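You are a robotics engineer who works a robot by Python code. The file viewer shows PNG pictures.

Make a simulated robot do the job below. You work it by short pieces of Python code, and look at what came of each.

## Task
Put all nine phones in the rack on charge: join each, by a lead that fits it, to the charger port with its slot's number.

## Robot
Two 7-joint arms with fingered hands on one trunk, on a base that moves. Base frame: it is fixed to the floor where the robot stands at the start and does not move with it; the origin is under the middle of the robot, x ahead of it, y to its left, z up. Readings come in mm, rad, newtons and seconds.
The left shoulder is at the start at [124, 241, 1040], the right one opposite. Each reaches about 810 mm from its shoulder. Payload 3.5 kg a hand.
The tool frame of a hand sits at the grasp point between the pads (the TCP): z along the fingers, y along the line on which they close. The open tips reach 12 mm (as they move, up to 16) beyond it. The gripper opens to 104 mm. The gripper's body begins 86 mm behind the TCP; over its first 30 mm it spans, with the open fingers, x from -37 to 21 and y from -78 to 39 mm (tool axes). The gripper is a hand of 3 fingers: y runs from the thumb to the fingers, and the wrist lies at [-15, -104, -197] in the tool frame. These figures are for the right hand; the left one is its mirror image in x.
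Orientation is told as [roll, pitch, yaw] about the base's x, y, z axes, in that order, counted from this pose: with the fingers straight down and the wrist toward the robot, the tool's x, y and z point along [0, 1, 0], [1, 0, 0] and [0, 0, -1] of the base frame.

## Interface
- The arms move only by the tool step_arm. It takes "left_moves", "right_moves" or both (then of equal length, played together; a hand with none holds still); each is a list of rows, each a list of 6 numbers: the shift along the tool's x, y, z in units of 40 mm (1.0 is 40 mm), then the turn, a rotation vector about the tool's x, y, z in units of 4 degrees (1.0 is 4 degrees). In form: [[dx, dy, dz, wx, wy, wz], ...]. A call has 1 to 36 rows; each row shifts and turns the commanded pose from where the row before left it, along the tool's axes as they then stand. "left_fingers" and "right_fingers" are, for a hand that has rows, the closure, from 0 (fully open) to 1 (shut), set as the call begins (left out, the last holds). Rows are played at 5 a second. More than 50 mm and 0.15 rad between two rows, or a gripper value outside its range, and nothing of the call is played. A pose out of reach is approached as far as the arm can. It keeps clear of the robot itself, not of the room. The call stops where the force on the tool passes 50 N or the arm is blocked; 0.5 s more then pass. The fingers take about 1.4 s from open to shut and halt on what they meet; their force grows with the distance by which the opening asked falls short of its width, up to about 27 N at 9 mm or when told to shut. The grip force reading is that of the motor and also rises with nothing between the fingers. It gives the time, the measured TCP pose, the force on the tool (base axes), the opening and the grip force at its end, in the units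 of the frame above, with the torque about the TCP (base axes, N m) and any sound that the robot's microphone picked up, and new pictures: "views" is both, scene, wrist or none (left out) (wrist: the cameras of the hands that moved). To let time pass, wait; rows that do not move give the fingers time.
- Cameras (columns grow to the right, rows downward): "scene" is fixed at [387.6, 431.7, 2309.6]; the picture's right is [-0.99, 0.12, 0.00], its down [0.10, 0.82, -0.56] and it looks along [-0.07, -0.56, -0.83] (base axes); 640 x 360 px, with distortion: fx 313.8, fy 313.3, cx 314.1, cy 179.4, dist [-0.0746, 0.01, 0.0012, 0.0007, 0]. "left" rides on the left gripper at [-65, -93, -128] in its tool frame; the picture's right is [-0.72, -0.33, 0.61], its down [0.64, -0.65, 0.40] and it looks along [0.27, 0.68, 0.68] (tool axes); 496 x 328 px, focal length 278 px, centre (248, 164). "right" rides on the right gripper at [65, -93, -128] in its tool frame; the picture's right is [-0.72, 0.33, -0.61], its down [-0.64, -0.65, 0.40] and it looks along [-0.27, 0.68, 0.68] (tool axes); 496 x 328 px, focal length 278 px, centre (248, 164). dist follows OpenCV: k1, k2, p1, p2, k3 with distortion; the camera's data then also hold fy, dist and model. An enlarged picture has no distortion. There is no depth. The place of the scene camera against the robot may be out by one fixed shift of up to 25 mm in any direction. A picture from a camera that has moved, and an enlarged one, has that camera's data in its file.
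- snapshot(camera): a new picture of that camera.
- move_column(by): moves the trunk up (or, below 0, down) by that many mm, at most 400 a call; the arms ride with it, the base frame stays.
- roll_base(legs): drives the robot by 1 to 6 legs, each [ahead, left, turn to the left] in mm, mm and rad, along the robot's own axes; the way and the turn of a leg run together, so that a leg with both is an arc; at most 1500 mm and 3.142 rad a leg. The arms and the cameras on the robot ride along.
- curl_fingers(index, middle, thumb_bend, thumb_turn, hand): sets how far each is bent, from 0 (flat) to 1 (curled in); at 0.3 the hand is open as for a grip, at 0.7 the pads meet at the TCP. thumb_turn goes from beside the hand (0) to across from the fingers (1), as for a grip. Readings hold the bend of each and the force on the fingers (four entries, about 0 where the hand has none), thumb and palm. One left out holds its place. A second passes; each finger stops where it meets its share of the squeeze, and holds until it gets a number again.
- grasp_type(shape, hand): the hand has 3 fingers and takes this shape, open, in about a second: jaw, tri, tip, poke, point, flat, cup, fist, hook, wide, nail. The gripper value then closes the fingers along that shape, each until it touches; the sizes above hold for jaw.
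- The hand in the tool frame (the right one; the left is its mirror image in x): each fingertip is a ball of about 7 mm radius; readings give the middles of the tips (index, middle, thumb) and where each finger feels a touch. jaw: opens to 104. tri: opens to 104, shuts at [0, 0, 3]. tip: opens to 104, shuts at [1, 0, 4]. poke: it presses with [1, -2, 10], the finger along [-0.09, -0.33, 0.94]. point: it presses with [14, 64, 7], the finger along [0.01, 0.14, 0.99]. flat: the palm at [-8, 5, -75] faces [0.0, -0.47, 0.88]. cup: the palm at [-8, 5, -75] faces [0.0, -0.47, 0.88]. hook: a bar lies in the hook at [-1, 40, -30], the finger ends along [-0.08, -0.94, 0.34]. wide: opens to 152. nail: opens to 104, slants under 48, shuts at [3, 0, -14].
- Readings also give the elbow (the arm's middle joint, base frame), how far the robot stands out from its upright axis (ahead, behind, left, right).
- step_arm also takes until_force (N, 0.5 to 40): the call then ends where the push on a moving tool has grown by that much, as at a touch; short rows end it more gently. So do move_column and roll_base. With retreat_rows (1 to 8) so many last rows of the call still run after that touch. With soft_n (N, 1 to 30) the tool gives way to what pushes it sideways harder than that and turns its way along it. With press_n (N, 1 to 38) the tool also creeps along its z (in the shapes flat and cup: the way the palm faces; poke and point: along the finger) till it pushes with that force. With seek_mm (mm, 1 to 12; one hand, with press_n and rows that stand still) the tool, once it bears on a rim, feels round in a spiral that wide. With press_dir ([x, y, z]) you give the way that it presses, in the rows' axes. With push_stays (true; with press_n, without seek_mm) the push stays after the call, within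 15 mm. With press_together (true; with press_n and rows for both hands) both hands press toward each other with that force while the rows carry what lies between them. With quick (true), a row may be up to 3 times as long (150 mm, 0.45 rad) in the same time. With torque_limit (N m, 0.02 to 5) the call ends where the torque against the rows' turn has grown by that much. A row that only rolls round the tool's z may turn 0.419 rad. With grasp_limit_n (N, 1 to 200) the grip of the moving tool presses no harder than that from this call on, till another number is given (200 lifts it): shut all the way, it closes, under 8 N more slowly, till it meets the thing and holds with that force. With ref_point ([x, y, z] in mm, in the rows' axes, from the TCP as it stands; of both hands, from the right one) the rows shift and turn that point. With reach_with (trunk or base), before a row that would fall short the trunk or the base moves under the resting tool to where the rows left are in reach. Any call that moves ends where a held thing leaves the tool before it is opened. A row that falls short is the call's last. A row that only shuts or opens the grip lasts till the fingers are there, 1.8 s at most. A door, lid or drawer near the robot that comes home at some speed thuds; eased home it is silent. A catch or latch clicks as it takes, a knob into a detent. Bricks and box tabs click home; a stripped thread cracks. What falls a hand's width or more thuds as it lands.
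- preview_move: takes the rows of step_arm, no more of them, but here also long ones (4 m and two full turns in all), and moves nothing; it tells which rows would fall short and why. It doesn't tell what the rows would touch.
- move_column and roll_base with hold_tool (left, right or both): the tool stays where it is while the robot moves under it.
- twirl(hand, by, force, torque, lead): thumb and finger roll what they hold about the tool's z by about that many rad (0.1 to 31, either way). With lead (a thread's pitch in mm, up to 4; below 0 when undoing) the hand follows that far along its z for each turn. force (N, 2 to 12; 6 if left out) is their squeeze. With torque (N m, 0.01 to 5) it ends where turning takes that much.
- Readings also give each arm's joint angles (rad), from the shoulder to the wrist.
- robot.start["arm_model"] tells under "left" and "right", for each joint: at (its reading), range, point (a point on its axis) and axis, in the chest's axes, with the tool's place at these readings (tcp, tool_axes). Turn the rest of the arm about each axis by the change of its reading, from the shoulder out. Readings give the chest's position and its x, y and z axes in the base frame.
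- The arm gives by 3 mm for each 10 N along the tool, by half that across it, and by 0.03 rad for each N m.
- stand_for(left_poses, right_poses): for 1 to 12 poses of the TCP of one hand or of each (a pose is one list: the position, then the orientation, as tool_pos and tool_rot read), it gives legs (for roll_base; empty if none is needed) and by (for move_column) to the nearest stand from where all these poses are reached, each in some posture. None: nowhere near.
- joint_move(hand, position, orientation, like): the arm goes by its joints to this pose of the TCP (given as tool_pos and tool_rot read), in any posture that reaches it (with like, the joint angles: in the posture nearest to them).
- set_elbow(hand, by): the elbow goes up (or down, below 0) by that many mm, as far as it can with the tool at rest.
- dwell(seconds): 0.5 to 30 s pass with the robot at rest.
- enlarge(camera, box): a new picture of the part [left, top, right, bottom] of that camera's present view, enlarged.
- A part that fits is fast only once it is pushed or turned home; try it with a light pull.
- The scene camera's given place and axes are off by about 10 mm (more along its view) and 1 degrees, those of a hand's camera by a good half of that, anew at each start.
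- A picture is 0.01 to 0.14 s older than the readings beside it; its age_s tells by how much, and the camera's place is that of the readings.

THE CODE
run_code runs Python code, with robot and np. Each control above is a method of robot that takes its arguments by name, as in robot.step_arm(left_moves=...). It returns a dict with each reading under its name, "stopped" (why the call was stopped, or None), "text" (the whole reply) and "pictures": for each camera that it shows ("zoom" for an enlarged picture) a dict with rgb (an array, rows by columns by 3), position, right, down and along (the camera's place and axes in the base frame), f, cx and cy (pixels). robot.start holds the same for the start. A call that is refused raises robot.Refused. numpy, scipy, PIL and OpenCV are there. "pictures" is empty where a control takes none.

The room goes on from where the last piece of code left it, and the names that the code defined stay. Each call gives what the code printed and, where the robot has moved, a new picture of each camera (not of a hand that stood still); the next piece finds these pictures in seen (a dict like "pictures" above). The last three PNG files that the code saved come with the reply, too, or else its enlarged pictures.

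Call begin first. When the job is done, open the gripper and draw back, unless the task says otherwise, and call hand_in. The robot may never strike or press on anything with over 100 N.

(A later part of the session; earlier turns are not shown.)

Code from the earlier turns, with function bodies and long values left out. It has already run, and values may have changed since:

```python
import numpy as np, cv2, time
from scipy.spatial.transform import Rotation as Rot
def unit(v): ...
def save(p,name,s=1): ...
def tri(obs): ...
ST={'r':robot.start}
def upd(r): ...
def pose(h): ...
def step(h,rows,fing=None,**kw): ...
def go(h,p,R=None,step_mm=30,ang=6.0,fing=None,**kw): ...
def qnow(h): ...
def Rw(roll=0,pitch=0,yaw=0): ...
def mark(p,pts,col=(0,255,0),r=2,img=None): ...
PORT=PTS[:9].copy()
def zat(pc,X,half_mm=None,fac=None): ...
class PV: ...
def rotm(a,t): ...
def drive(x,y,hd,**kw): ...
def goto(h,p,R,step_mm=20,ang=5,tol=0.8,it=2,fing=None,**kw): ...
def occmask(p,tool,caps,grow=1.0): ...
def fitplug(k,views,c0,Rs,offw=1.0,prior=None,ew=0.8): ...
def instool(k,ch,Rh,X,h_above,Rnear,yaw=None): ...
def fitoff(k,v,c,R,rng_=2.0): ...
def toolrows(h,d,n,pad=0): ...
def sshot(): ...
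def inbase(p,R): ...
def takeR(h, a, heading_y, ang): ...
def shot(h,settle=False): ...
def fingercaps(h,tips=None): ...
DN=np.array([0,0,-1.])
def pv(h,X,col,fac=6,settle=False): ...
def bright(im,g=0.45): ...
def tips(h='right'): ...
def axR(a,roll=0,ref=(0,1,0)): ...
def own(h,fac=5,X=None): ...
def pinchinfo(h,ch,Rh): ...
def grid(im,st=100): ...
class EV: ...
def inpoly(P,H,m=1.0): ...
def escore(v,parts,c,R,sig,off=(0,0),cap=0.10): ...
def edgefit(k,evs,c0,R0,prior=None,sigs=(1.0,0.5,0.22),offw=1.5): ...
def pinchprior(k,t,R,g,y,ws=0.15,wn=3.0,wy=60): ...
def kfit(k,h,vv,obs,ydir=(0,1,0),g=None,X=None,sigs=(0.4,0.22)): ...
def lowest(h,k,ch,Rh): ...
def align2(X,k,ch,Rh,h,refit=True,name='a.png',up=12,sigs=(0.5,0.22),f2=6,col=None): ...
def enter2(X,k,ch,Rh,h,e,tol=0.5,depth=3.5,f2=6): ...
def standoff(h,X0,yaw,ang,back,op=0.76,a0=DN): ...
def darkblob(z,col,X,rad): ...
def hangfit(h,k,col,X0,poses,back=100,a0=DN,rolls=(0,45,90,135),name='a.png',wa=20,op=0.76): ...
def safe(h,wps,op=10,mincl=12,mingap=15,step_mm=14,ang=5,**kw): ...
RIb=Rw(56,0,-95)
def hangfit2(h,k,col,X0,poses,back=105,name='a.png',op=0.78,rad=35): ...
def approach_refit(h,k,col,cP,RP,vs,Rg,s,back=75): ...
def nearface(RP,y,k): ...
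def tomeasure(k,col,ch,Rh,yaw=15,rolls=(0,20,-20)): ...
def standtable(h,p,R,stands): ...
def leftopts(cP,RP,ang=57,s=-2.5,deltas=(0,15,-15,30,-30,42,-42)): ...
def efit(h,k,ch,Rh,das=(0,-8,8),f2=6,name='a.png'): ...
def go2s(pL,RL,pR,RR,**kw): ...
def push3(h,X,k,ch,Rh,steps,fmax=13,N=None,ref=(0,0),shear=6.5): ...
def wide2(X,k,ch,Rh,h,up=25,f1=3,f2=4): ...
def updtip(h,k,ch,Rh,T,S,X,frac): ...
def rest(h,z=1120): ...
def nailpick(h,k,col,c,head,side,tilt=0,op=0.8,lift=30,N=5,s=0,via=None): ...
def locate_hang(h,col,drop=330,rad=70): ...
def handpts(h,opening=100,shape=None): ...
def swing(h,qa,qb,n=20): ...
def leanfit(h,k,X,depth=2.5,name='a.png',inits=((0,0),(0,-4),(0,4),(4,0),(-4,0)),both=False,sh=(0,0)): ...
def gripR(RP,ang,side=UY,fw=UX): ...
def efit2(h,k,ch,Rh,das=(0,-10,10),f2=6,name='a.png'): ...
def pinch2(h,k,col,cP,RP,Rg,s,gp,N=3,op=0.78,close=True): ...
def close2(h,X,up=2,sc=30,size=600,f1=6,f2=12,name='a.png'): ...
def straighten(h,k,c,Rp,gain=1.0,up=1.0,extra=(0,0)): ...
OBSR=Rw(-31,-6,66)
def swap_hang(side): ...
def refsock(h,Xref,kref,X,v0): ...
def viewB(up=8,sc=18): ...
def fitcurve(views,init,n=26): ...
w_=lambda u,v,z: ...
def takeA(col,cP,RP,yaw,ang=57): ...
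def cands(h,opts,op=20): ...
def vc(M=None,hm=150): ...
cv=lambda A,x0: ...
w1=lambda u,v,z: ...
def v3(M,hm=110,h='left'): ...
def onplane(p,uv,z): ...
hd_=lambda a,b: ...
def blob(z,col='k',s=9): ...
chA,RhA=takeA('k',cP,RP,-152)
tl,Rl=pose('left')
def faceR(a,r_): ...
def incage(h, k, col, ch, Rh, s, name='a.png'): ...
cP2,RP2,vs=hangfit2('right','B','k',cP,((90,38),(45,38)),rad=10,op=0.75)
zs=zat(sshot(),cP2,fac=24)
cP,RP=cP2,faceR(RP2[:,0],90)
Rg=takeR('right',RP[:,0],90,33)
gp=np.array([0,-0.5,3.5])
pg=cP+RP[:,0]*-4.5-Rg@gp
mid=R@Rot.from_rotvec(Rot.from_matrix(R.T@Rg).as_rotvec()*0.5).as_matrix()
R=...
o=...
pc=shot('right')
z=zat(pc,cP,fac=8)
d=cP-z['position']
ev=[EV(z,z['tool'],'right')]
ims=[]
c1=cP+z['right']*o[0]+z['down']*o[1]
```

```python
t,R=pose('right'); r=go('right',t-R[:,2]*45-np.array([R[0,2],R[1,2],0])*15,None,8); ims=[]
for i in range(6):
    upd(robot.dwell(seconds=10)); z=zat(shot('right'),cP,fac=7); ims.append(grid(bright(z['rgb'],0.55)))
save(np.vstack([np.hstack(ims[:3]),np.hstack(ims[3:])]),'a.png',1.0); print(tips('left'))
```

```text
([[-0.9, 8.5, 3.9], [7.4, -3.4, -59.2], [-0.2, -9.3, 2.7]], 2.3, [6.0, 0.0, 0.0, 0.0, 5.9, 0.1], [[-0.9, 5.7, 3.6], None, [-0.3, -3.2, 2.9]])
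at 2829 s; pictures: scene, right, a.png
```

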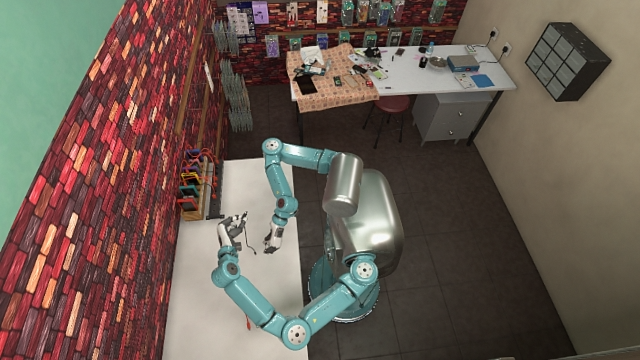

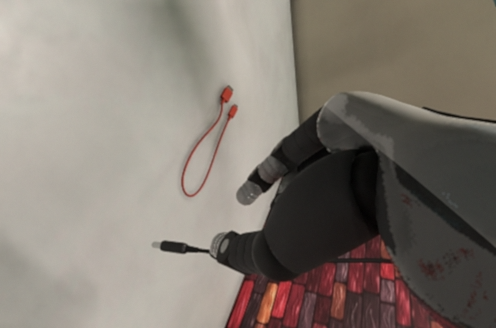

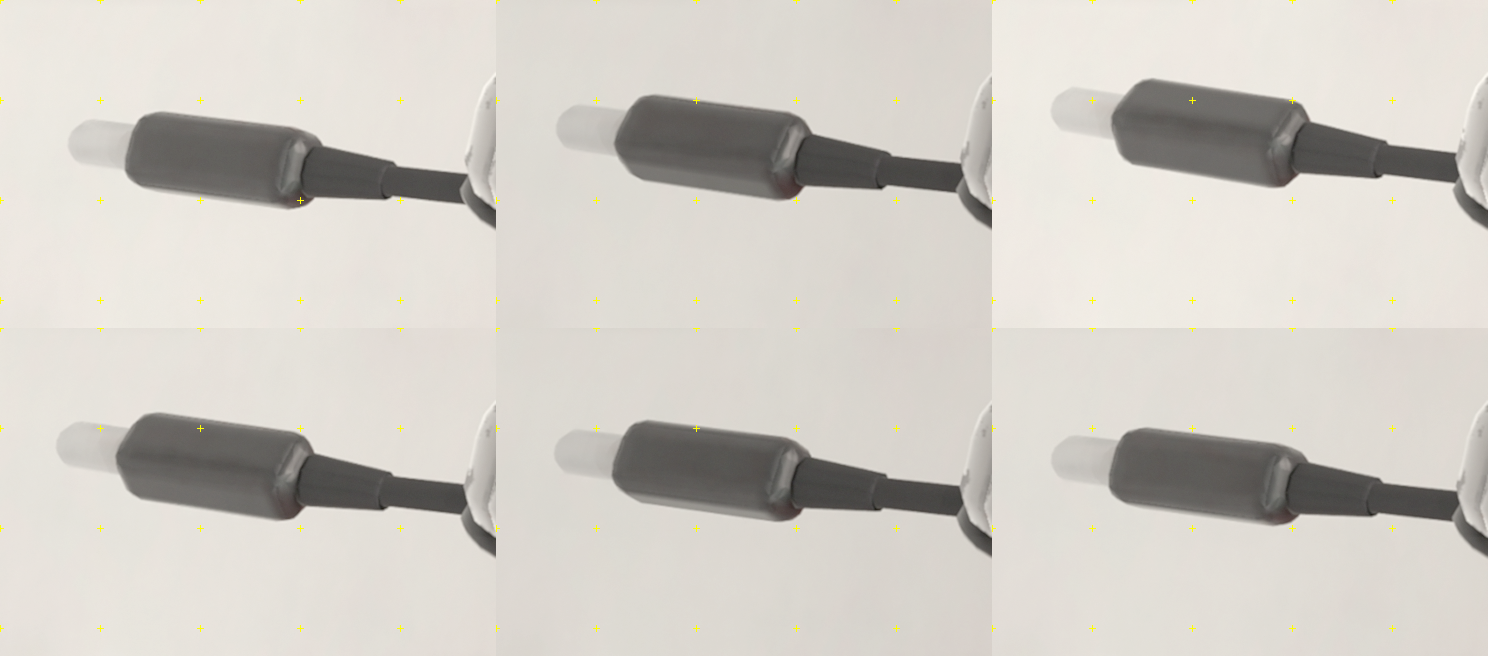

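```python
ims=[]
for i in range(6):
    upd(robot.dwell(seconds=15)); z=zat(shot('right'),cP,fac=7); ims.append(grid(bright(z['rgb'],0.55)))
save(np.vstack([np.hstack(ims[:3]),np.hstack(ims[3:])]),'a.png',1.0); print(tips('left'))
```

```text
([[-1.8, 8.5, 4.2], [7.4, -3.4, -59.2], [-0.3, -8.8, 4.6]], 0.8, [6.2, 0.0, 0.1, 0.1, 6.3, 0.0], [[-1.3, 3.8, 4.3], None, [-0.7, -4.0, 4.9]])
at 2920 s; pictures: scene, a.png
```

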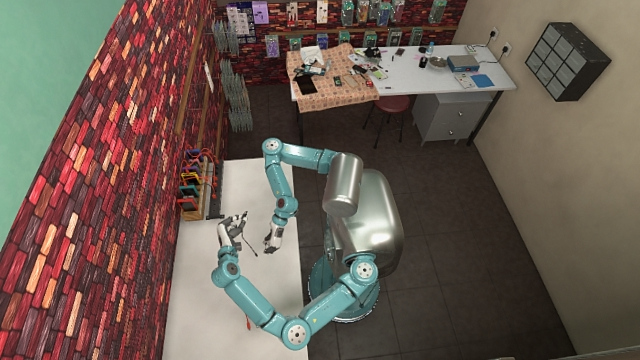

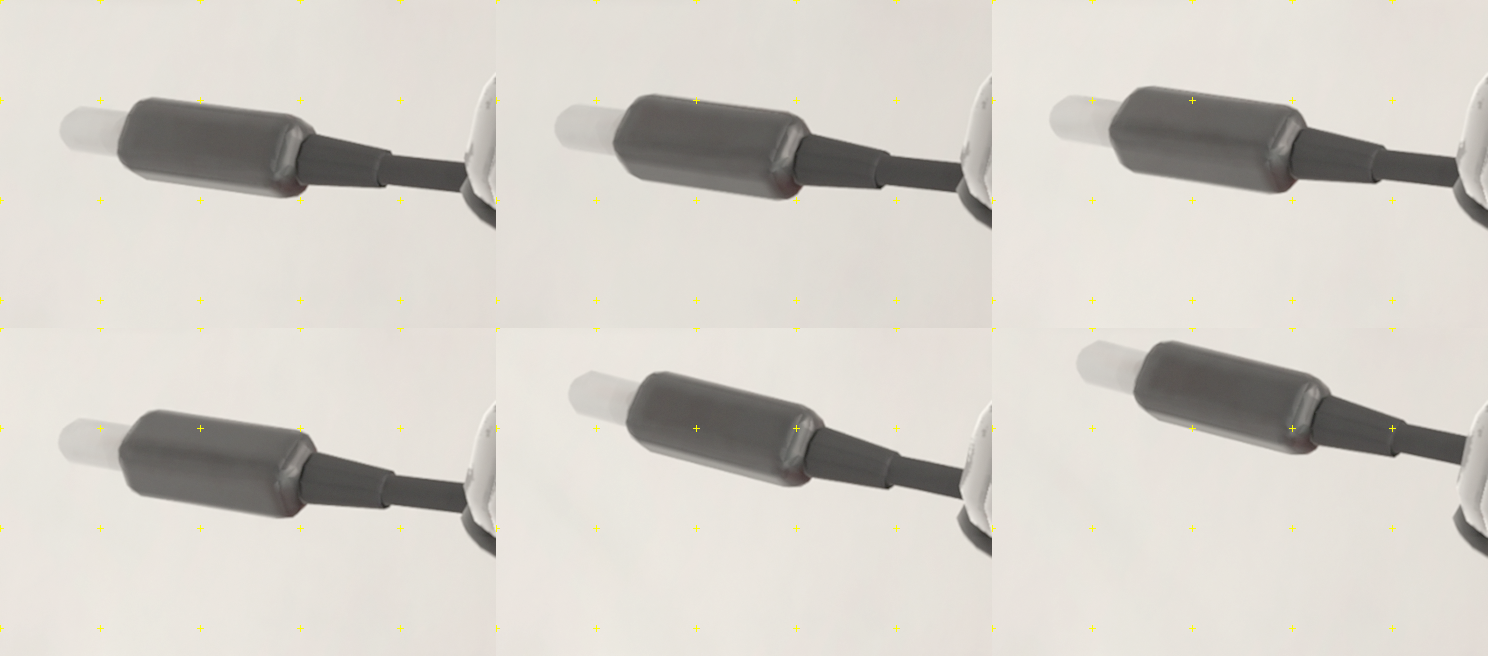

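```python
z=own('left',4.5); t,R=z['tool']; im=PV(z,'k').draw('A',t+R@chA,R@RhA,(0,0)); zs=zat(sshot(),t,fac=20)
save(np.hstack([bright(im,0.55),bright(zs['rgb'][:328],0.7)]),'a.png',1.5); print(tips('left'))
```

```text
([[-1.8, 8.5, 4.2], [7.4, -3.4, -59.2], [-0.3, -8.8, 4.6]], 0.8, [6.2, 0.0, 0.1, 0.1, 6.3, 0.0], [[-1.3, 3.8, 4.3], None, [-0.7, -4.0, 4.9]])
at 2920 s; pictures: a.png
```

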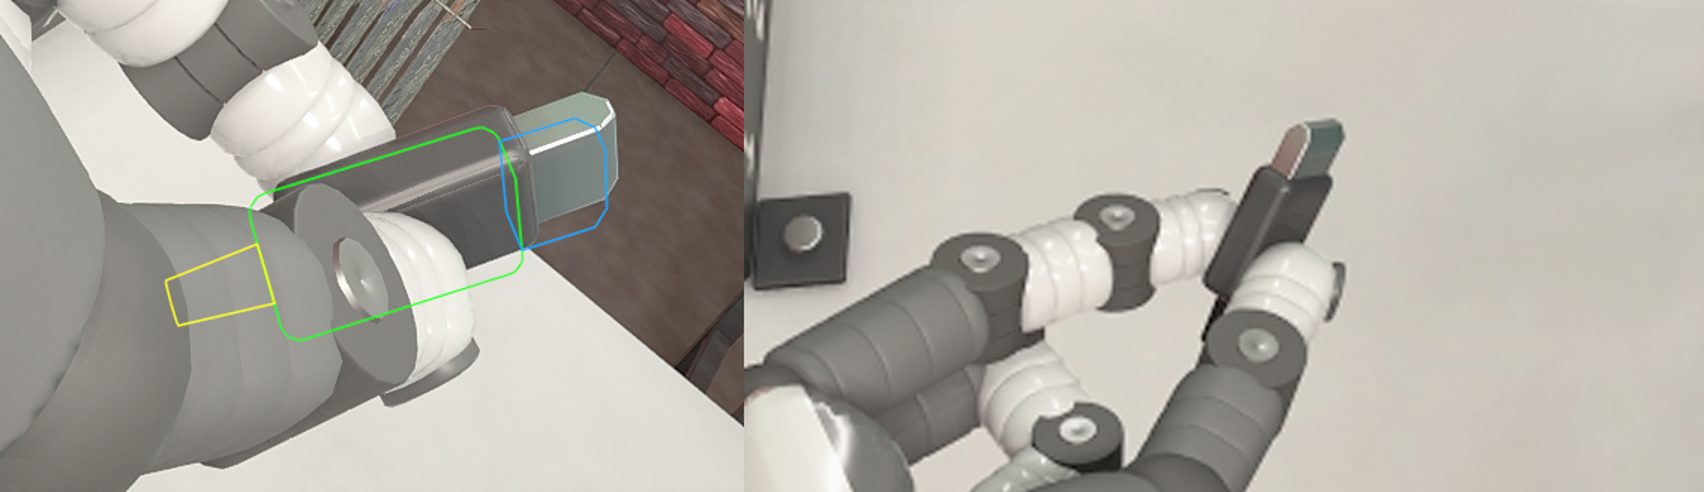

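```python
def duo(h,k,c0,R0_,rolls=(0,22,45,67),sb=(0,0),name='a.png',fac=7):
    pc=shot(h); z=zat(pc,c0,fac=fac); z['tool']=pc['tool']; zs=zat(sshot(),c0,fac=24); zs['tool']=pc['tool']
    zs['position']=np.array(zs['position'])-zs['right']*sb[0]-zs['down']*sb[1]
    z['mask']=occmask(z,pc['tool'],fingercaps(h),0.5); vs=[PV(z,'k',z['mask']),PV(zs,'k')]
    res=fitplug(k,vs,c0,[R0_@rotm([1,0,0],np.radians(r_)) for r_ in rolls]); s,c,Rp,off=res[0]
    ev=[EV(z,z['tool'],h)]; out=[]
    for r_ in range(0,90,15):
        Rq=faceR(Rp[:,0],r_); out.append((edgefit(k,ev,c,Rq,lambda c_,R_: 1.0*np.sum((c_-c)**2)+3000*(1-(R_[:,2]@Rq[:,2])**2)+300*np.sum((R_[:,0]-Rq[:,0])**2),sigs=(0.5,0.2),offw=1.0)[0],r_))
    print('c',c,'axis',Rp[:,0],'off',off.ravel(),'face',round(np.degrees(np.arctan2(Rp[1,2],Rp[0,2]))%90),[(round(a),b) for a,b in out])
    z2=dict(z); z2['rgb']=bright(z['rgb'],0.55); save(np.hstack([PV(z2,'k').draw(k,c,Rp,off[0]),bright(vs[1].draw(k,c,Rp,off[1]),0.7)[:328]]),name,1.3); return c,Rp,z
zl=zat(shot('right'),cP,fac=7); zs=zat(sshot(),cP,fac=24); a,b=blob(zl,s=25),blob(zs,s=10); X0,res=tri([(zl,a),(zs,b)]); print(a,b,X0,res)
cP,RP,z=duo('right','B',X0,faceR(DN,0))
```

```text
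(259.0, 74.0) (347.0, 190.0) [ 568.69 -121.98  947.8 ] [1.14 1.14]
c [ 567.94 -121.06  945.14] axis [-0.09 -0.02 -1.  ] off [-0.05 -0.08 -0.17  0.03] face 17 [(-58, 0), (-58, 15), (-52, 30), (-55, 45), (-53, 60), (-51, 75)]
at 2920 s; pictures: a.png
```

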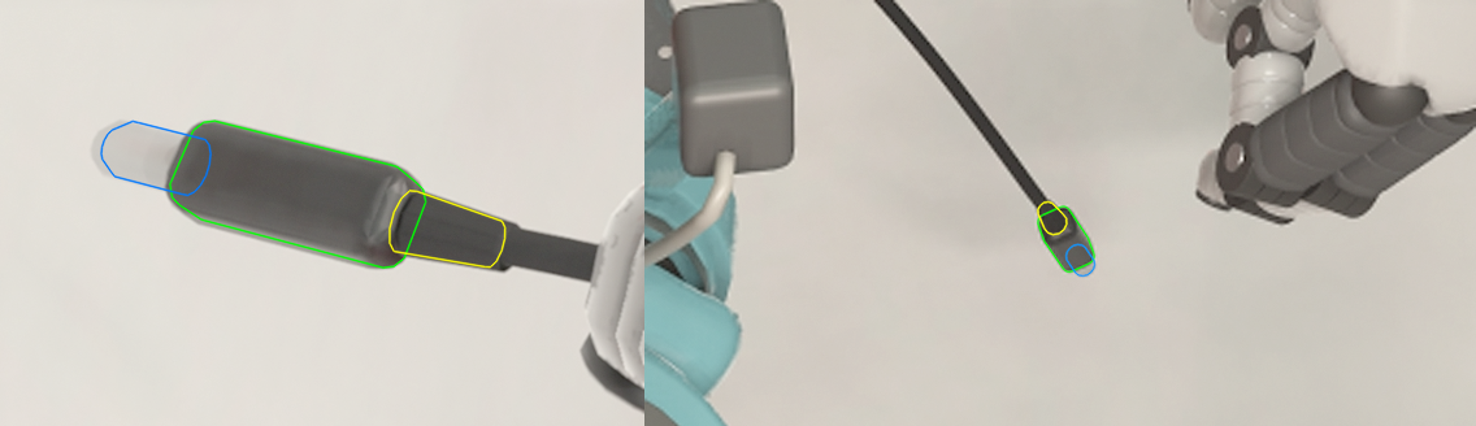

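```python
RP=faceR(RP[:,0],100); Rg=takeR('right',RP[:,0],98,33); pg=cP+RP[:,0]*-4.5-Rg@gp
safe('right',[(pg-Rg[:,2]*32,Rg)],op=20,mincl=8,step_mm=12); upd(robot.dwell(seconds=0.5))
c2,R2,z=duo('right','B',cP,RP,rolls=(0,),sb=(-0.8,0),name='b.png'); print('moved',c2-cP)
cP=c2; RP=faceR(R2[:,0],100); pg=cP+RP[:,0]*-4.5-Rg@gp
r=goto('right',pg,Rg,8,it=2,tol=0.7); v=pv('right',cP,'k',6,True); o=fitoff('B',v,cP,RP,2.4); t,R=v.p['tool']; print('off',o,'tool err',R.T@(pg-t),ST['r'].get('time'))
chB,RhB=R.T@(cP-t),R.T@RP; print(chB,RhB[:,0])
zs=zat(sshot(),cP,fac=24)
save(np.hstack([bright(v.draw('B',cP,RP,(0,0)),0.6),bright(PV(zs,'k').draw('B',cP,RP,(0,0)),0.7)[:328]]),'a.png',1.3)
```

```text
c [ 566.48 -119.94  944.76] axis [-0.09 -0.02 -1.  ] off [-0.1  -0.05 -0.14  0.03] face 11 [(-50, 0), (-49, 15), (-35, 30), (-29, 45), (-43, 60), (-49, 75)]
moved [-1.46  1.13 -0.37]
off [-0.72  1.95] tool err [-0.93  0.8  -0.51] None
[1.49 0.31 6.78] [0.54 0.   0.84]
at 2925 s; pictures: scene, right, b.png, a.png
```

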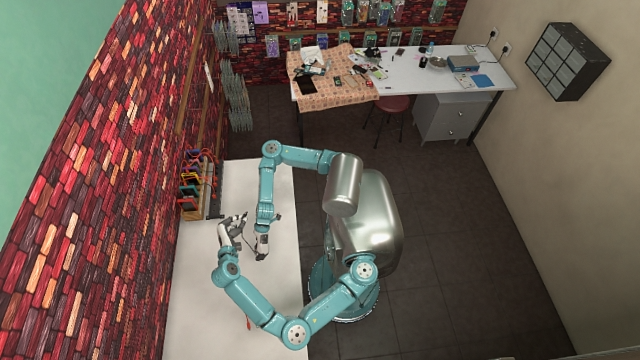

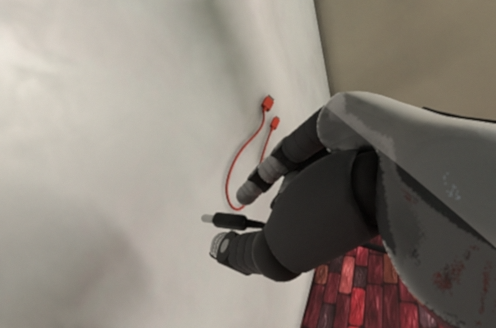

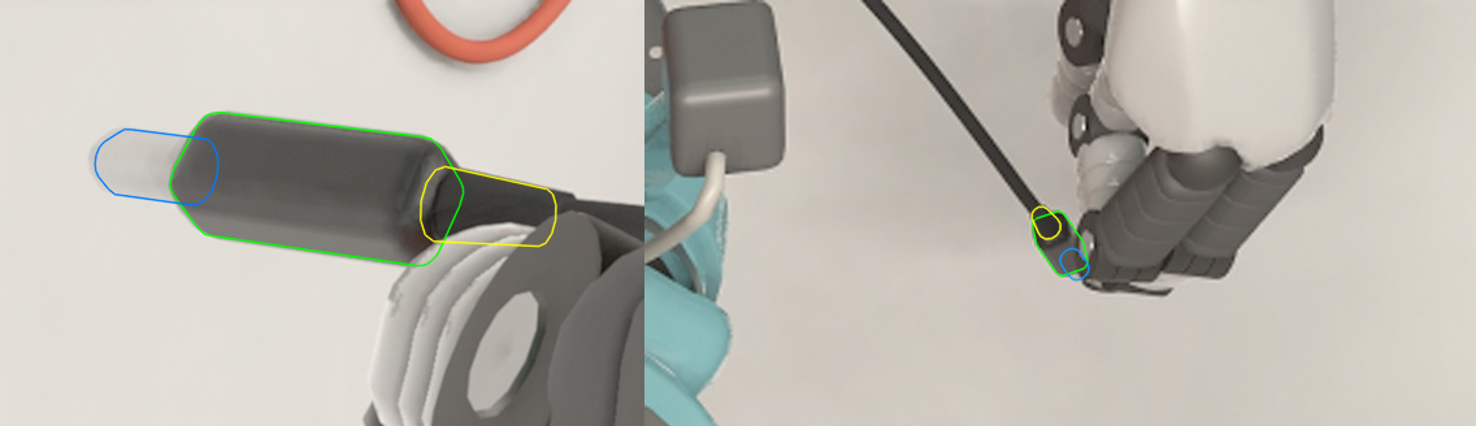

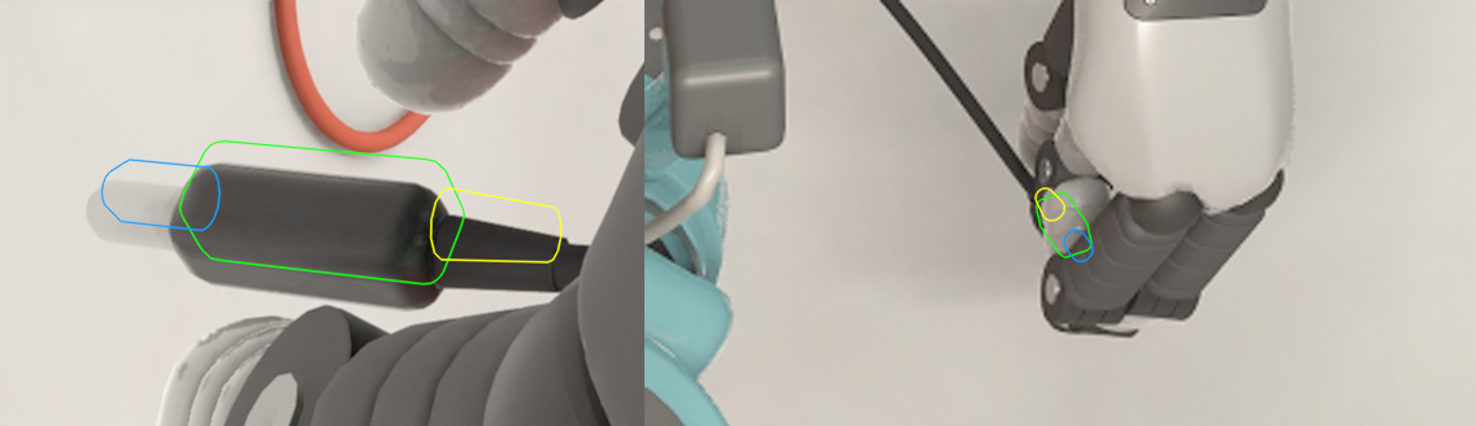

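```python
n=unit(np.cross([0,1,0],RhB[:,0])); print(n); t,R=pose('right')
r=step('right',toolrows('right',R@(-n*1.9+[0,-0.3,0]),1,1)); r=step('right',[[0.0]*6]*3,0.87); print(tips('right'))
ch_,Rh_,d,n=incage('right','B','k',np.array([2.4,-0.5,7.3]),RhB,-4.5)
```

```text
[ 0.84  0.   -0.54]
([[-0.4, 12.9, 4.1], [-8.8, -3.9, -46.8], [0.3, -13.6, 2.4]], 12.7, [0.1, 0.0, 0.0, 0.1, 0.1, 0.0], [[3.0, 3.2, -14.3], None, [3.2, -6.0, -14.7]])
score -38.8 tips [ 1.2 13.5  3.9] [  0.3 -13.6   2.4] w  axis point - tips: n -0.71 along 1.06 axis [ 0.56 -0.01  0.83] [-0.  0.]
at 2928 s; pictures: scene, right, a.png
```

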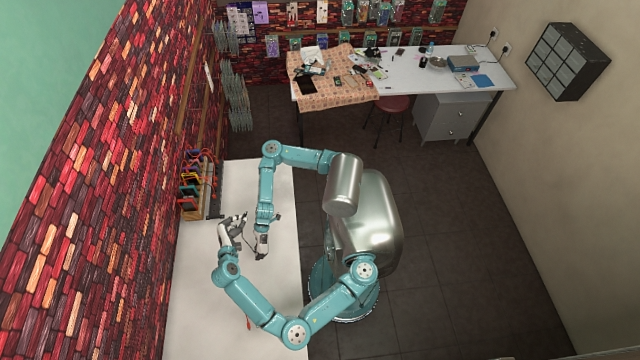

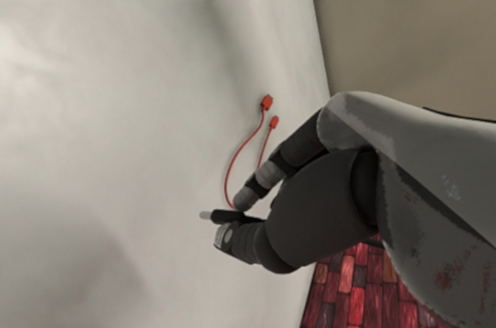

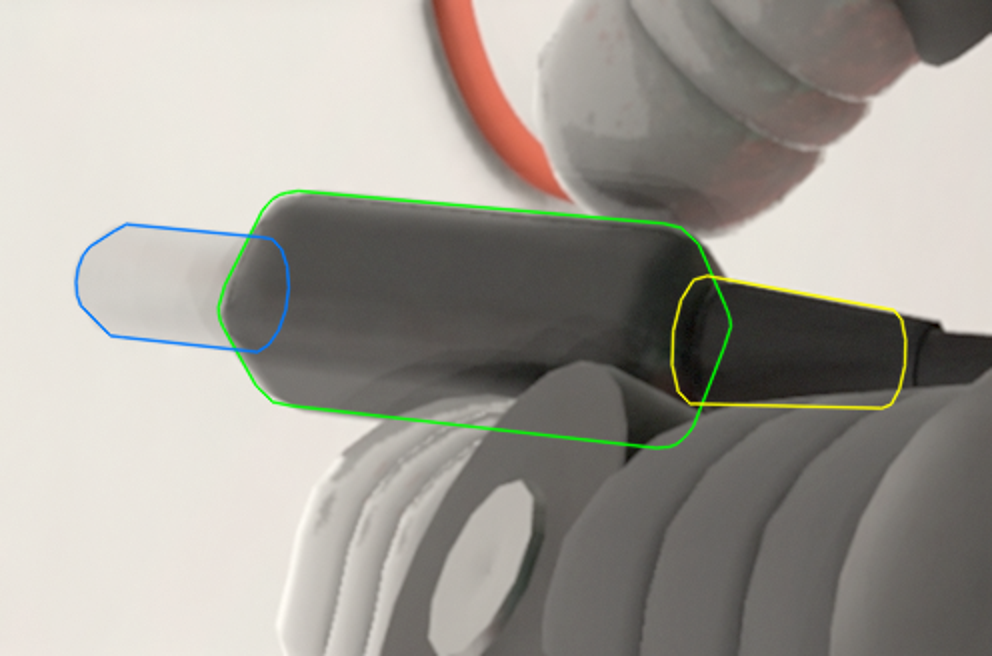

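```python
t,R=pose('right'); r=step('right',toolrows('right',R@(-n*0.4+RhB[:,0]*0.6),1,0))
r=step('right',[[0.0]*6]*4,1.0,grasp_limit_n=3); print(tips('right')); r=step('right',[[0.0]*6]*3,None,grasp_limit_n=5); print(tips('right'))
chB,RhB,d,n=incage('right','B','k',ch_,Rh_,-5); print(chB,RhB[:,0]); pinchinfo('right',chB,RhB)
```

```text
([[0.5, 8.1, 4.2], [-8.9, -3.2, -51.5], [0.0, -8.4, 2.6]], 0.0, [4.3, 0.0, 0.1, 0.0, 4.3, 0.1], [[1.6, 5.9, 4.9], None, [0.0, -2.9, 3.0]])
([[0.9, 5.9, 5.6], [-8.7, -3.1, -55.6], [-0.7, -8.4, 3.7]], 0.0, [6.1, 0.0, 0.1, 0.1, 6.2, 0.0], [[2.4, 5.0, 4.7], None, [-0.1, -2.6, 3.4]])
score -21.7 tips [0.9 5.9 5.6] [ 0.1 -8.9  3.1] w  axis point - tips: n 4.97 along -2.18 axis [ 0.52 -0.02  0.85] [-0.  0.]
[ 6.03 -1.59  4.04] [ 0.52 -0.02  0.85]
pinch centre in plug frame [-2.6 -4.9 -0.2] pinch line [ 0.15 -0.08  0.99]
at 2931 s; pictures: scene, right, a.png
```

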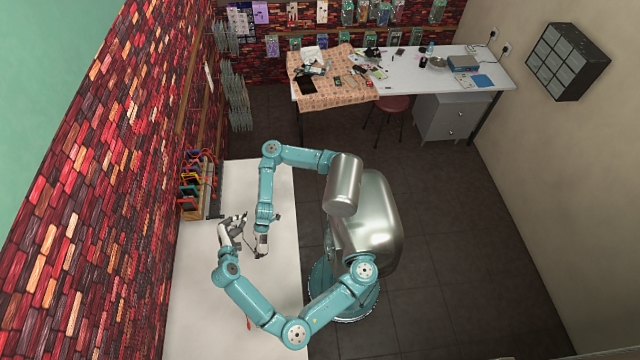

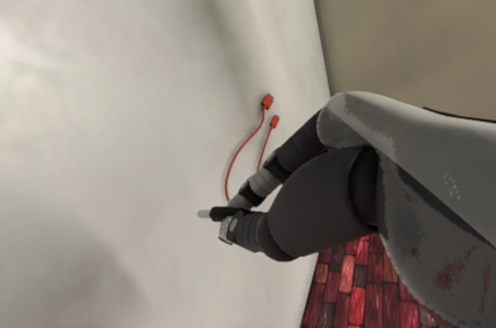

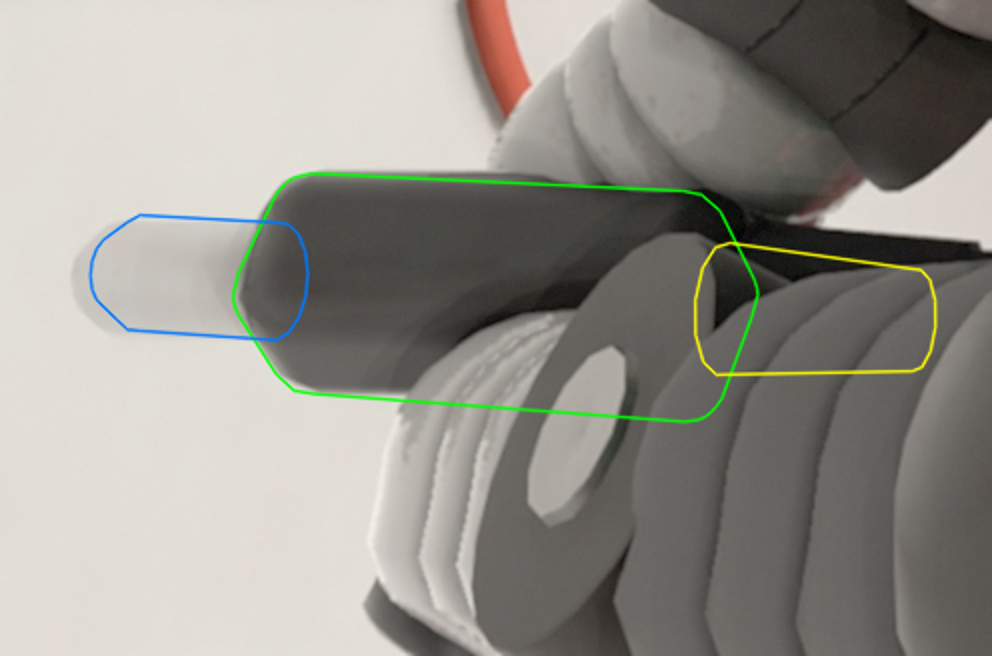

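```python
t,R=pose('right'); f=np.array(ST['r']['right_fingertips']); c=t+R@chB
zs=zat(sshot(),c,fac=24); im=PV(zs,'k').draw('B',c,R@RhB,(0,0)); im=mark(zs,[t+R@f[0],t+R@f[2]],r=6,img=im); save(bright(im,0.7),'a.png',2); print(tips('right'),ST['r']['right_wrist_force'])
pc=shot('right'); z=zat(pc,t+R@chB,fac=7); z['tool']=pc['tool']; ev=[EV(z,z['tool'],'right')]; out=[]
for da in (-10,0,10,20):
  for dn in (-4,-2,0,2):
    Q=rotm([0,1,0],np.radians(da)); c0=t+R@(chB+n*dn); R0_=R@Q@RhB
    out.append(edgefit('B',ev,c0,R0_,lambda c_,R_: 0.02*np.sum((c_-c0)**2)+10*np.sum((R_-R0_)**2),sigs=(0.9,0.5,0.22),offw=200.0))
out.sort(key=lambda a:a[0])
for s,c,Rp,off in out[:5]: print(round(s,1),R.T@(c-t),R.T@Rp[:,0],R.T@Rp[:,2])
s,c,Rp,off=out[0]; z2=dict(z); z2['rgb']=bright(z['rgb'],0.5); save(PV(z2,'k').draw('B',c,Rp,off[0]),'b.png',2)
```

```text
([[0.9, 5.9, 5.6], [-9.0, -1.9, -56.2], [0.1, -8.9, 3.1]], 0.0, [6.2, 0.1, 0.1, 0.0, 6.3, 0.0], [[2.4, 6.3, 5.3], None, [-0.1, -3.5, 4.0]]) [0.1, 1.0, -0.3]
-28.5 [ 5.67 -0.03  5.97] [ 0.57 -0.13  0.81] [0.14 0.99 0.06]
-28.4 [ 5.83 -0.52  5.07] [ 0.58 -0.13  0.81] [0.06 0.99 0.12]
-28.2 [5.   0.65 6.6 ] [ 0.62 -0.18  0.76] [0.16 0.98 0.1 ]
-28.1 [ 6.54 -1.66  3.49] [ 0.56 -0.11  0.82] [0.13 0.99 0.05]
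-28.0 [ 6.39 -1.37  3.92] [ 0.56 -0.11  0.82] [0.11 0.99 0.06]
at 2931 s; pictures: a.png, b.png
```

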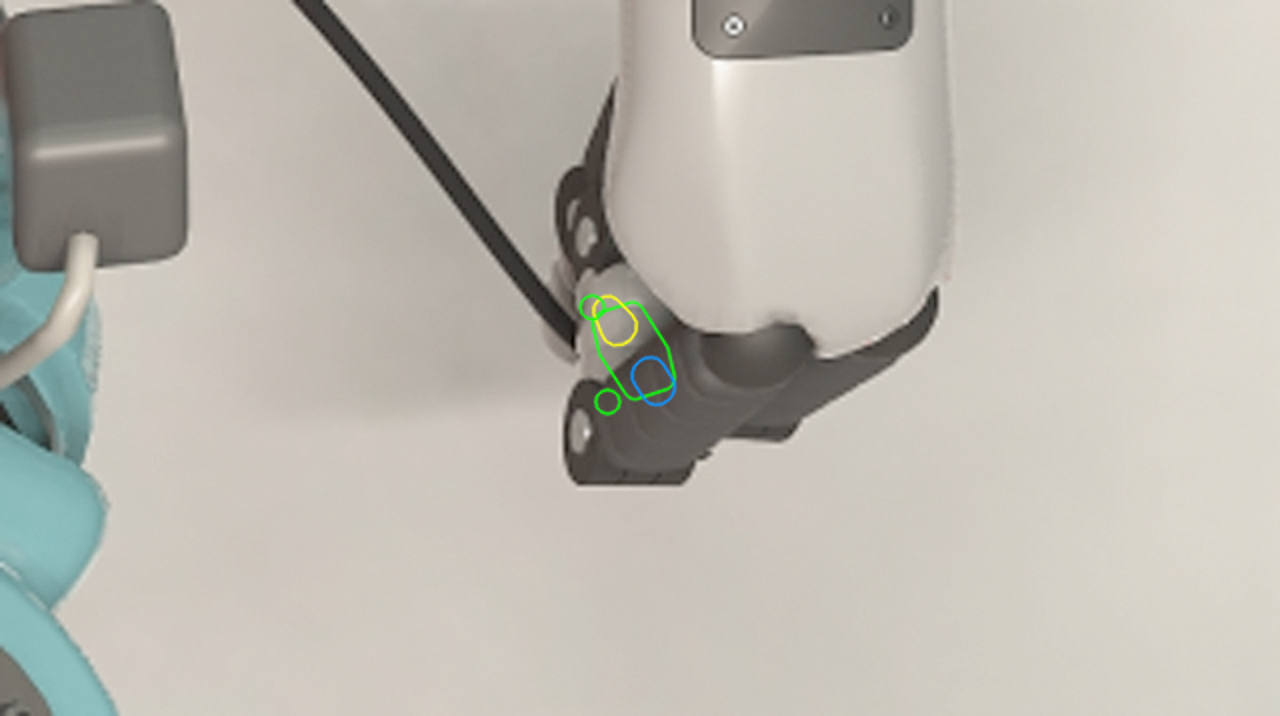

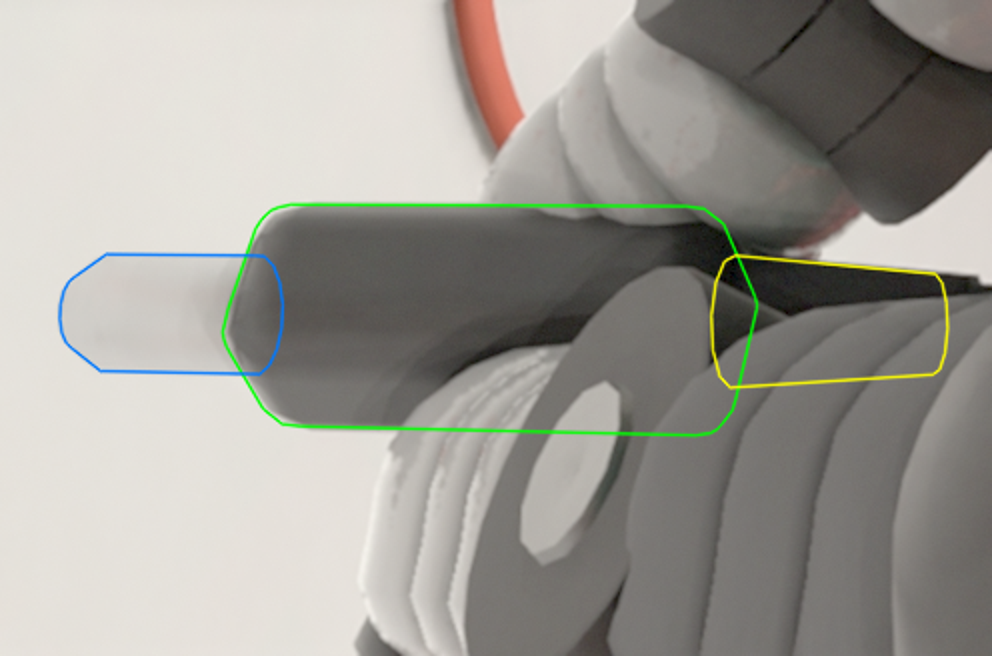

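```python
chB=np.array([4.6,0.8,7.0]); RhB=axR(unit(np.array([0.58,-0.13,0.81])),90,[0,1,0]); print(RhB)
chB,RhB=tomeasure('B','k',chB,RhB,yaw=60,rolls=(0,20,-20))
```

```text
[[ 0.58 -0.81 -0.08]
 [-0.13  0.   -0.99]
 [ 0.81  0.58 -0.11]]
([[2.1, 7.8, 5.3], [-9.0, -1.9, -56.2], [2.3, -9.2, 2.9]], 0.0, [6.2, 0.0, 0.0, 0.1, 6.3, 0.1], [[2.4, 5.9, 5.1], None, [2.4, -3.2, 2.8]])
([[2.1, 7.8, 5.3], [-9.0, -1.9, -56.2], [0.7, -8.9, 2.9]], 0.0, [5.9, 0.0, 0.0, 0.0, 5.9, 0.1], [[2.1, 6.0, 5.0], None, [0.6, -2.9, 4.3]]) ([[-1.3, 8.6, 4.1], [7.4, -3.4, -59.2], [0.5, -8.3, 3.2]], 2.0, [6.5, 0.0, 0.1, 0.1, 6.5, 0.0], [[-0.8, 3.5, 3.4], None, [-1.6, -4.2, 3.2]])
-190.5 in hand [5.85 0.48 5.93] axis [ 0.55 -0.08  0.83] thick [-0.06 -1.   -0.06] [-0.01 -0.   -0.    0.03]
-190.5 in hand [5.82 0.5  5.94] axis [ 0.56 -0.08  0.82] thick [-0.09 -0.99 -0.04] [-0.04 -0.01  0.02  0.08]
-190.4 in hand [5.86 0.55 6.  ] axis [ 0.56 -0.08  0.83] thick [-0.05 -1.   -0.07] [ 0.    0.03 -0.06 -0.01]
pinch centre in plug frame [-3.9  2.7  1.4] pinch line [ 0.08  0.03 -1.  ]
at 2945 s; pictures: scene, right, left, a.png
```

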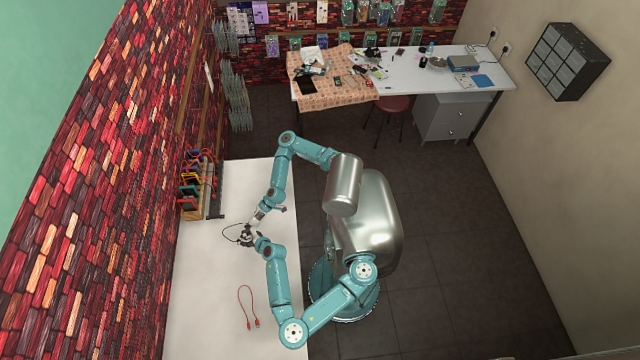

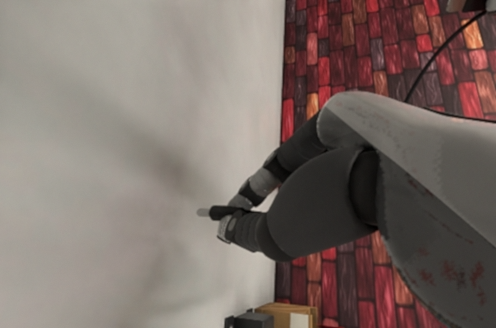

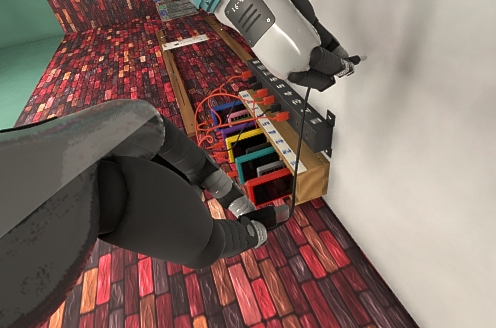

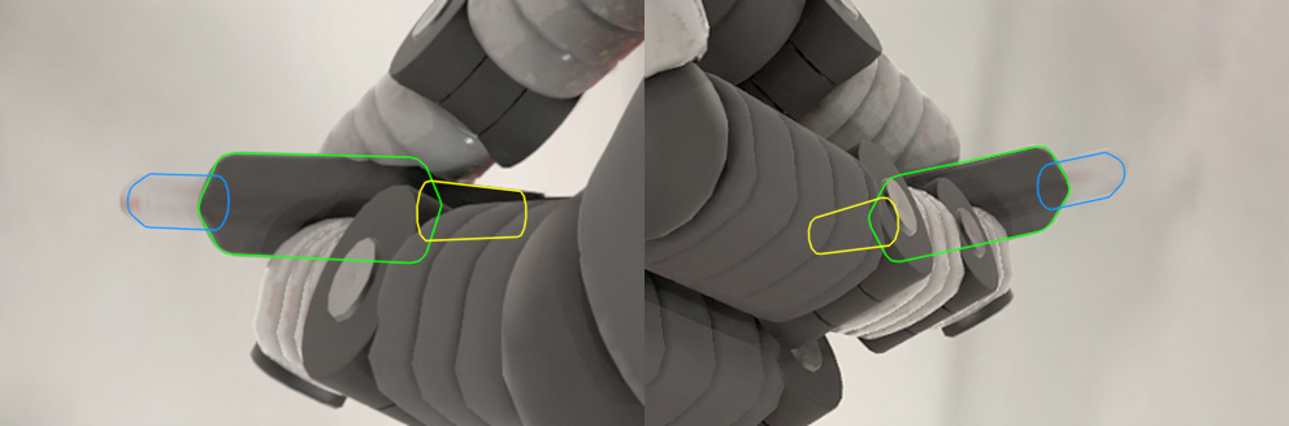

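```python
def toolzoom(h,P,fac=8):
    pc=shot(h); t,R=pc['tool']; return zat(pc,t+R@np.array(P,float),fac=fac)['rgb']
a1=toolzoom('right',chB); b1=toolzoom('left',chA,5); upd(robot.dwell(seconds=15)); a2=toolzoom('right',chB); b2=toolzoom('left',chA,5)
save(np.vstack([np.hstack([grid(bright(a1,0.55),50),grid(bright(a2,0.55),50)]),np.hstack([grid(bright(b1,0.5),50),grid(bright(b2,0.5),50)])]),'a.png',1.4); print(tips('right'),tips('left'))
```

```text
([[2.1, 7.8, 5.3], [-9.0, -1.9, -56.2], [0.7, -8.9, 2.9]], 0.0, [6.0, 0.1, 0.0, 0.1, 5.9, 0.1], [[1.4, 5.9, 6.1], None, [1.2, -2.8, 3.6]]) ([[-1.3, 8.6, 4.1], [7.4, -3.4, -59.2], [0.5, -8.3, 3.2]], 2.8, [6.6, 0.0, 0.0, 0.0, 6.6, 0.1], [[-0.7, 5.0, 4.4], None, [-0.3, -2.7, 2.8]])
at 2960 s; pictures: scene, a.png
```

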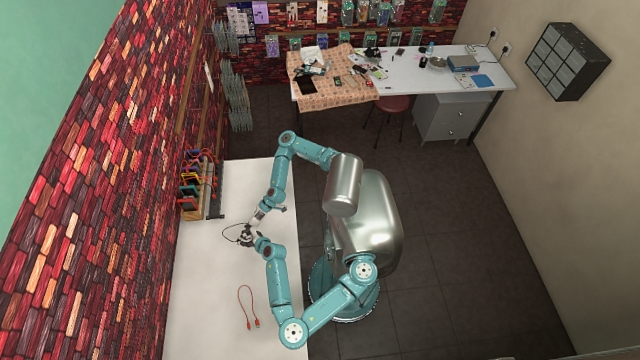

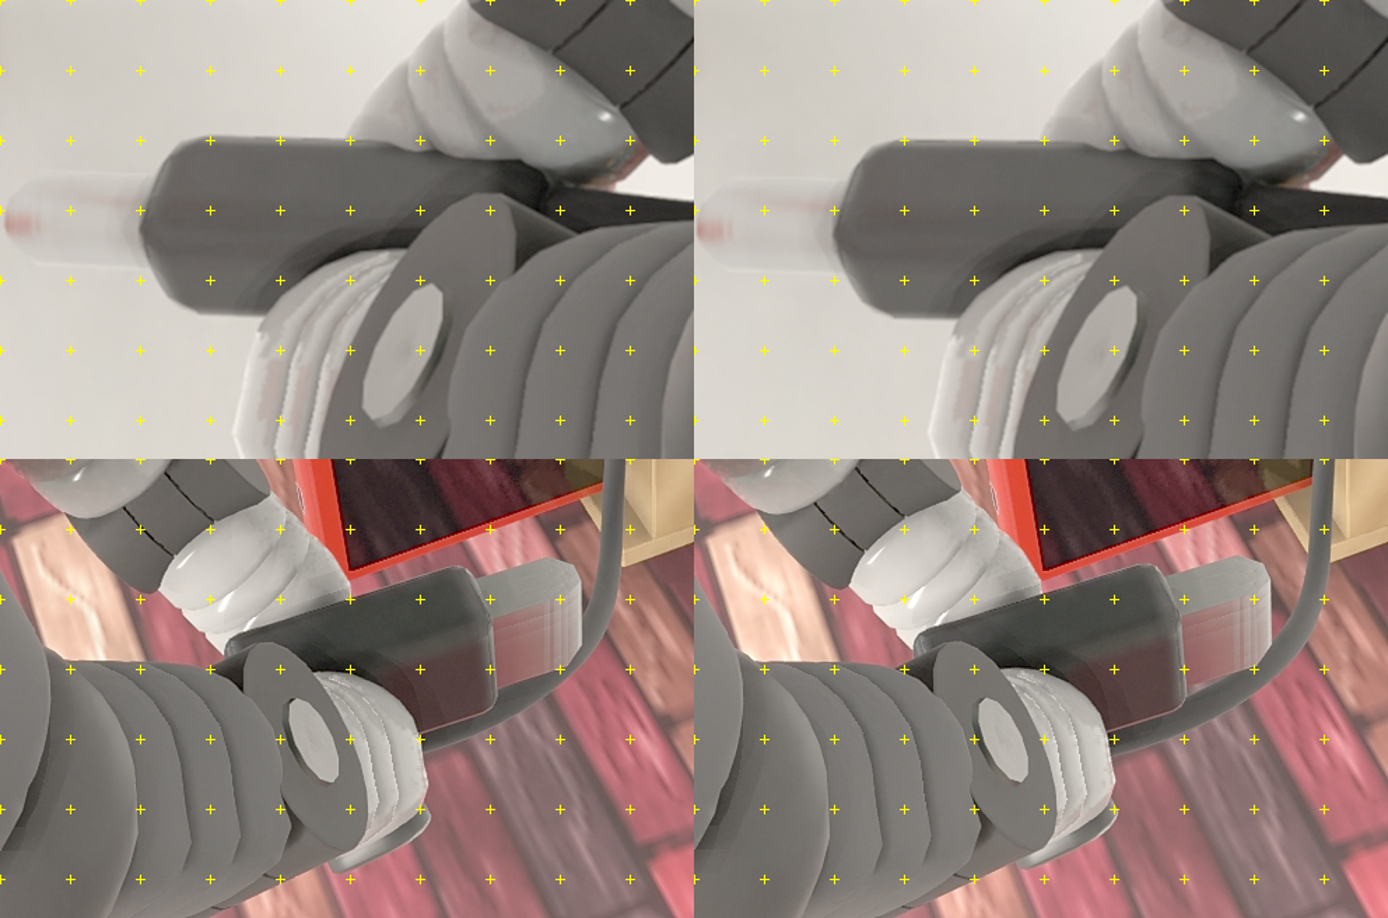

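```python
X=PORT[1].copy(); RO=Rw(-35,-6,70)
safe('right',[inbase([500,-170,1000],RO)],op=10,step_mm=14); safe('left',[inbase([520,-10,1030],RIb)],op=10,step_mm=14)
drive(100,X[1]+45,0); print(tips('left')[1],tips('right')[1])
pI,RI=instool('A',chA,RhA,X,28,Rw(50,0,-80)); po=X+[-80,-150,38]
go2s(pI+[-60,0,25],RI,po+[-50,0,25],RO); 
save(v3(X+[-40,-60,60],130),'a.png',1.2); print(qnow('left'),qnow('right'))
```

```text
base [104.0, -393.9, 0.01] None
2.8 0.0
[ 1.44  0.37 -1.52  1.64  0.45 -0.6  -0.18] [ 1.63  1.08 -1.71  2.07  0.83 -0.58 -0.02]
at 2967 s; pictures: scene, right, left, a.png
```

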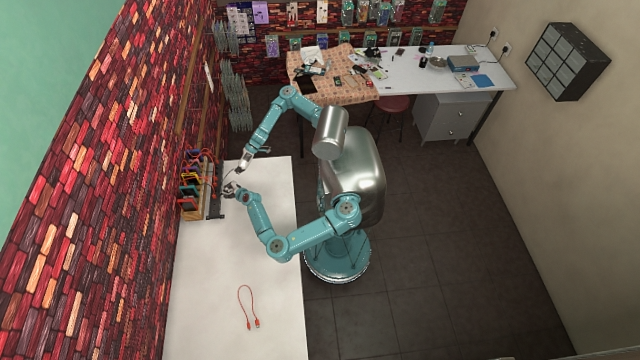

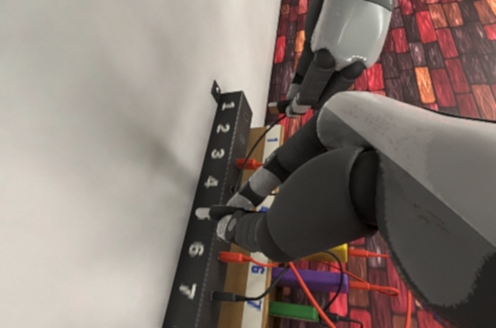

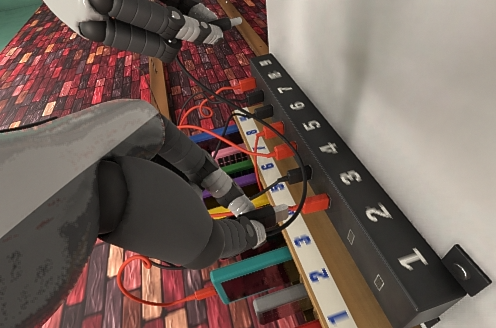

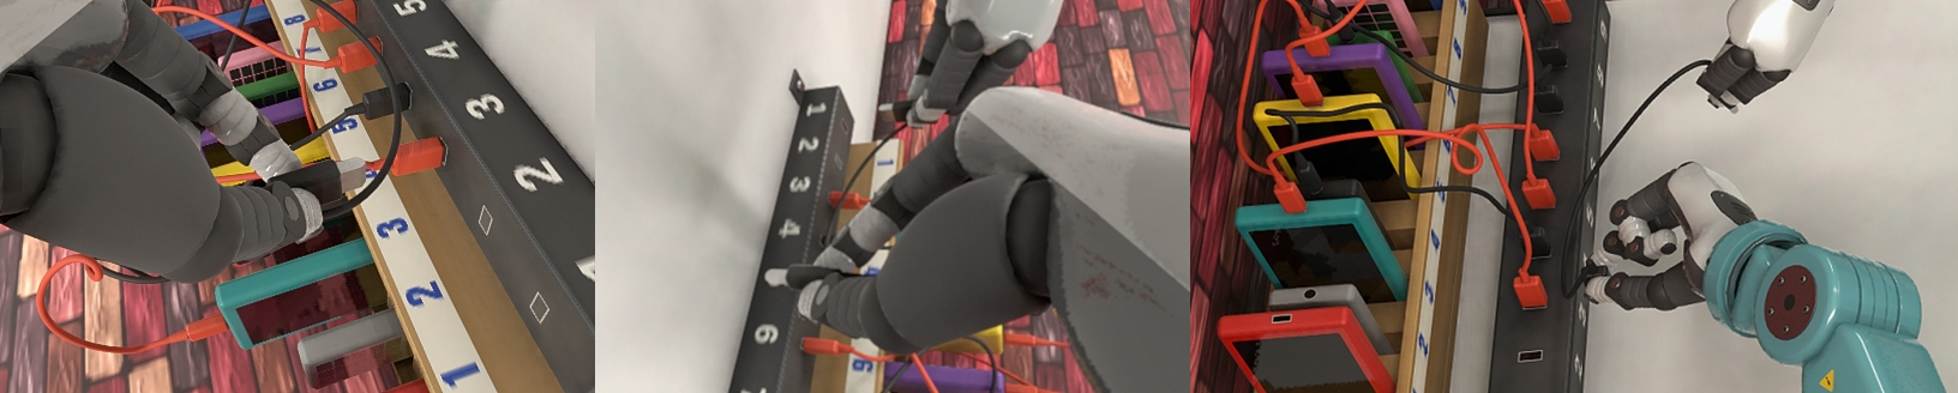

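```python
po=X+[-75,-175,75]
go2s(pI+[-25,0,10],RI,po+[-15,0,5],OBSR); i1=v3(X+[-20,-40,40],110)
go2s(pI+[0,0,-8],RI,po,OBSR); i2=v3(X+[-20,-40,40],110)
save(np.vstack([i1,i2]),'a.png',1.2)
```

```text
at 2970 s; pictures: scene, right, left, a.png
```

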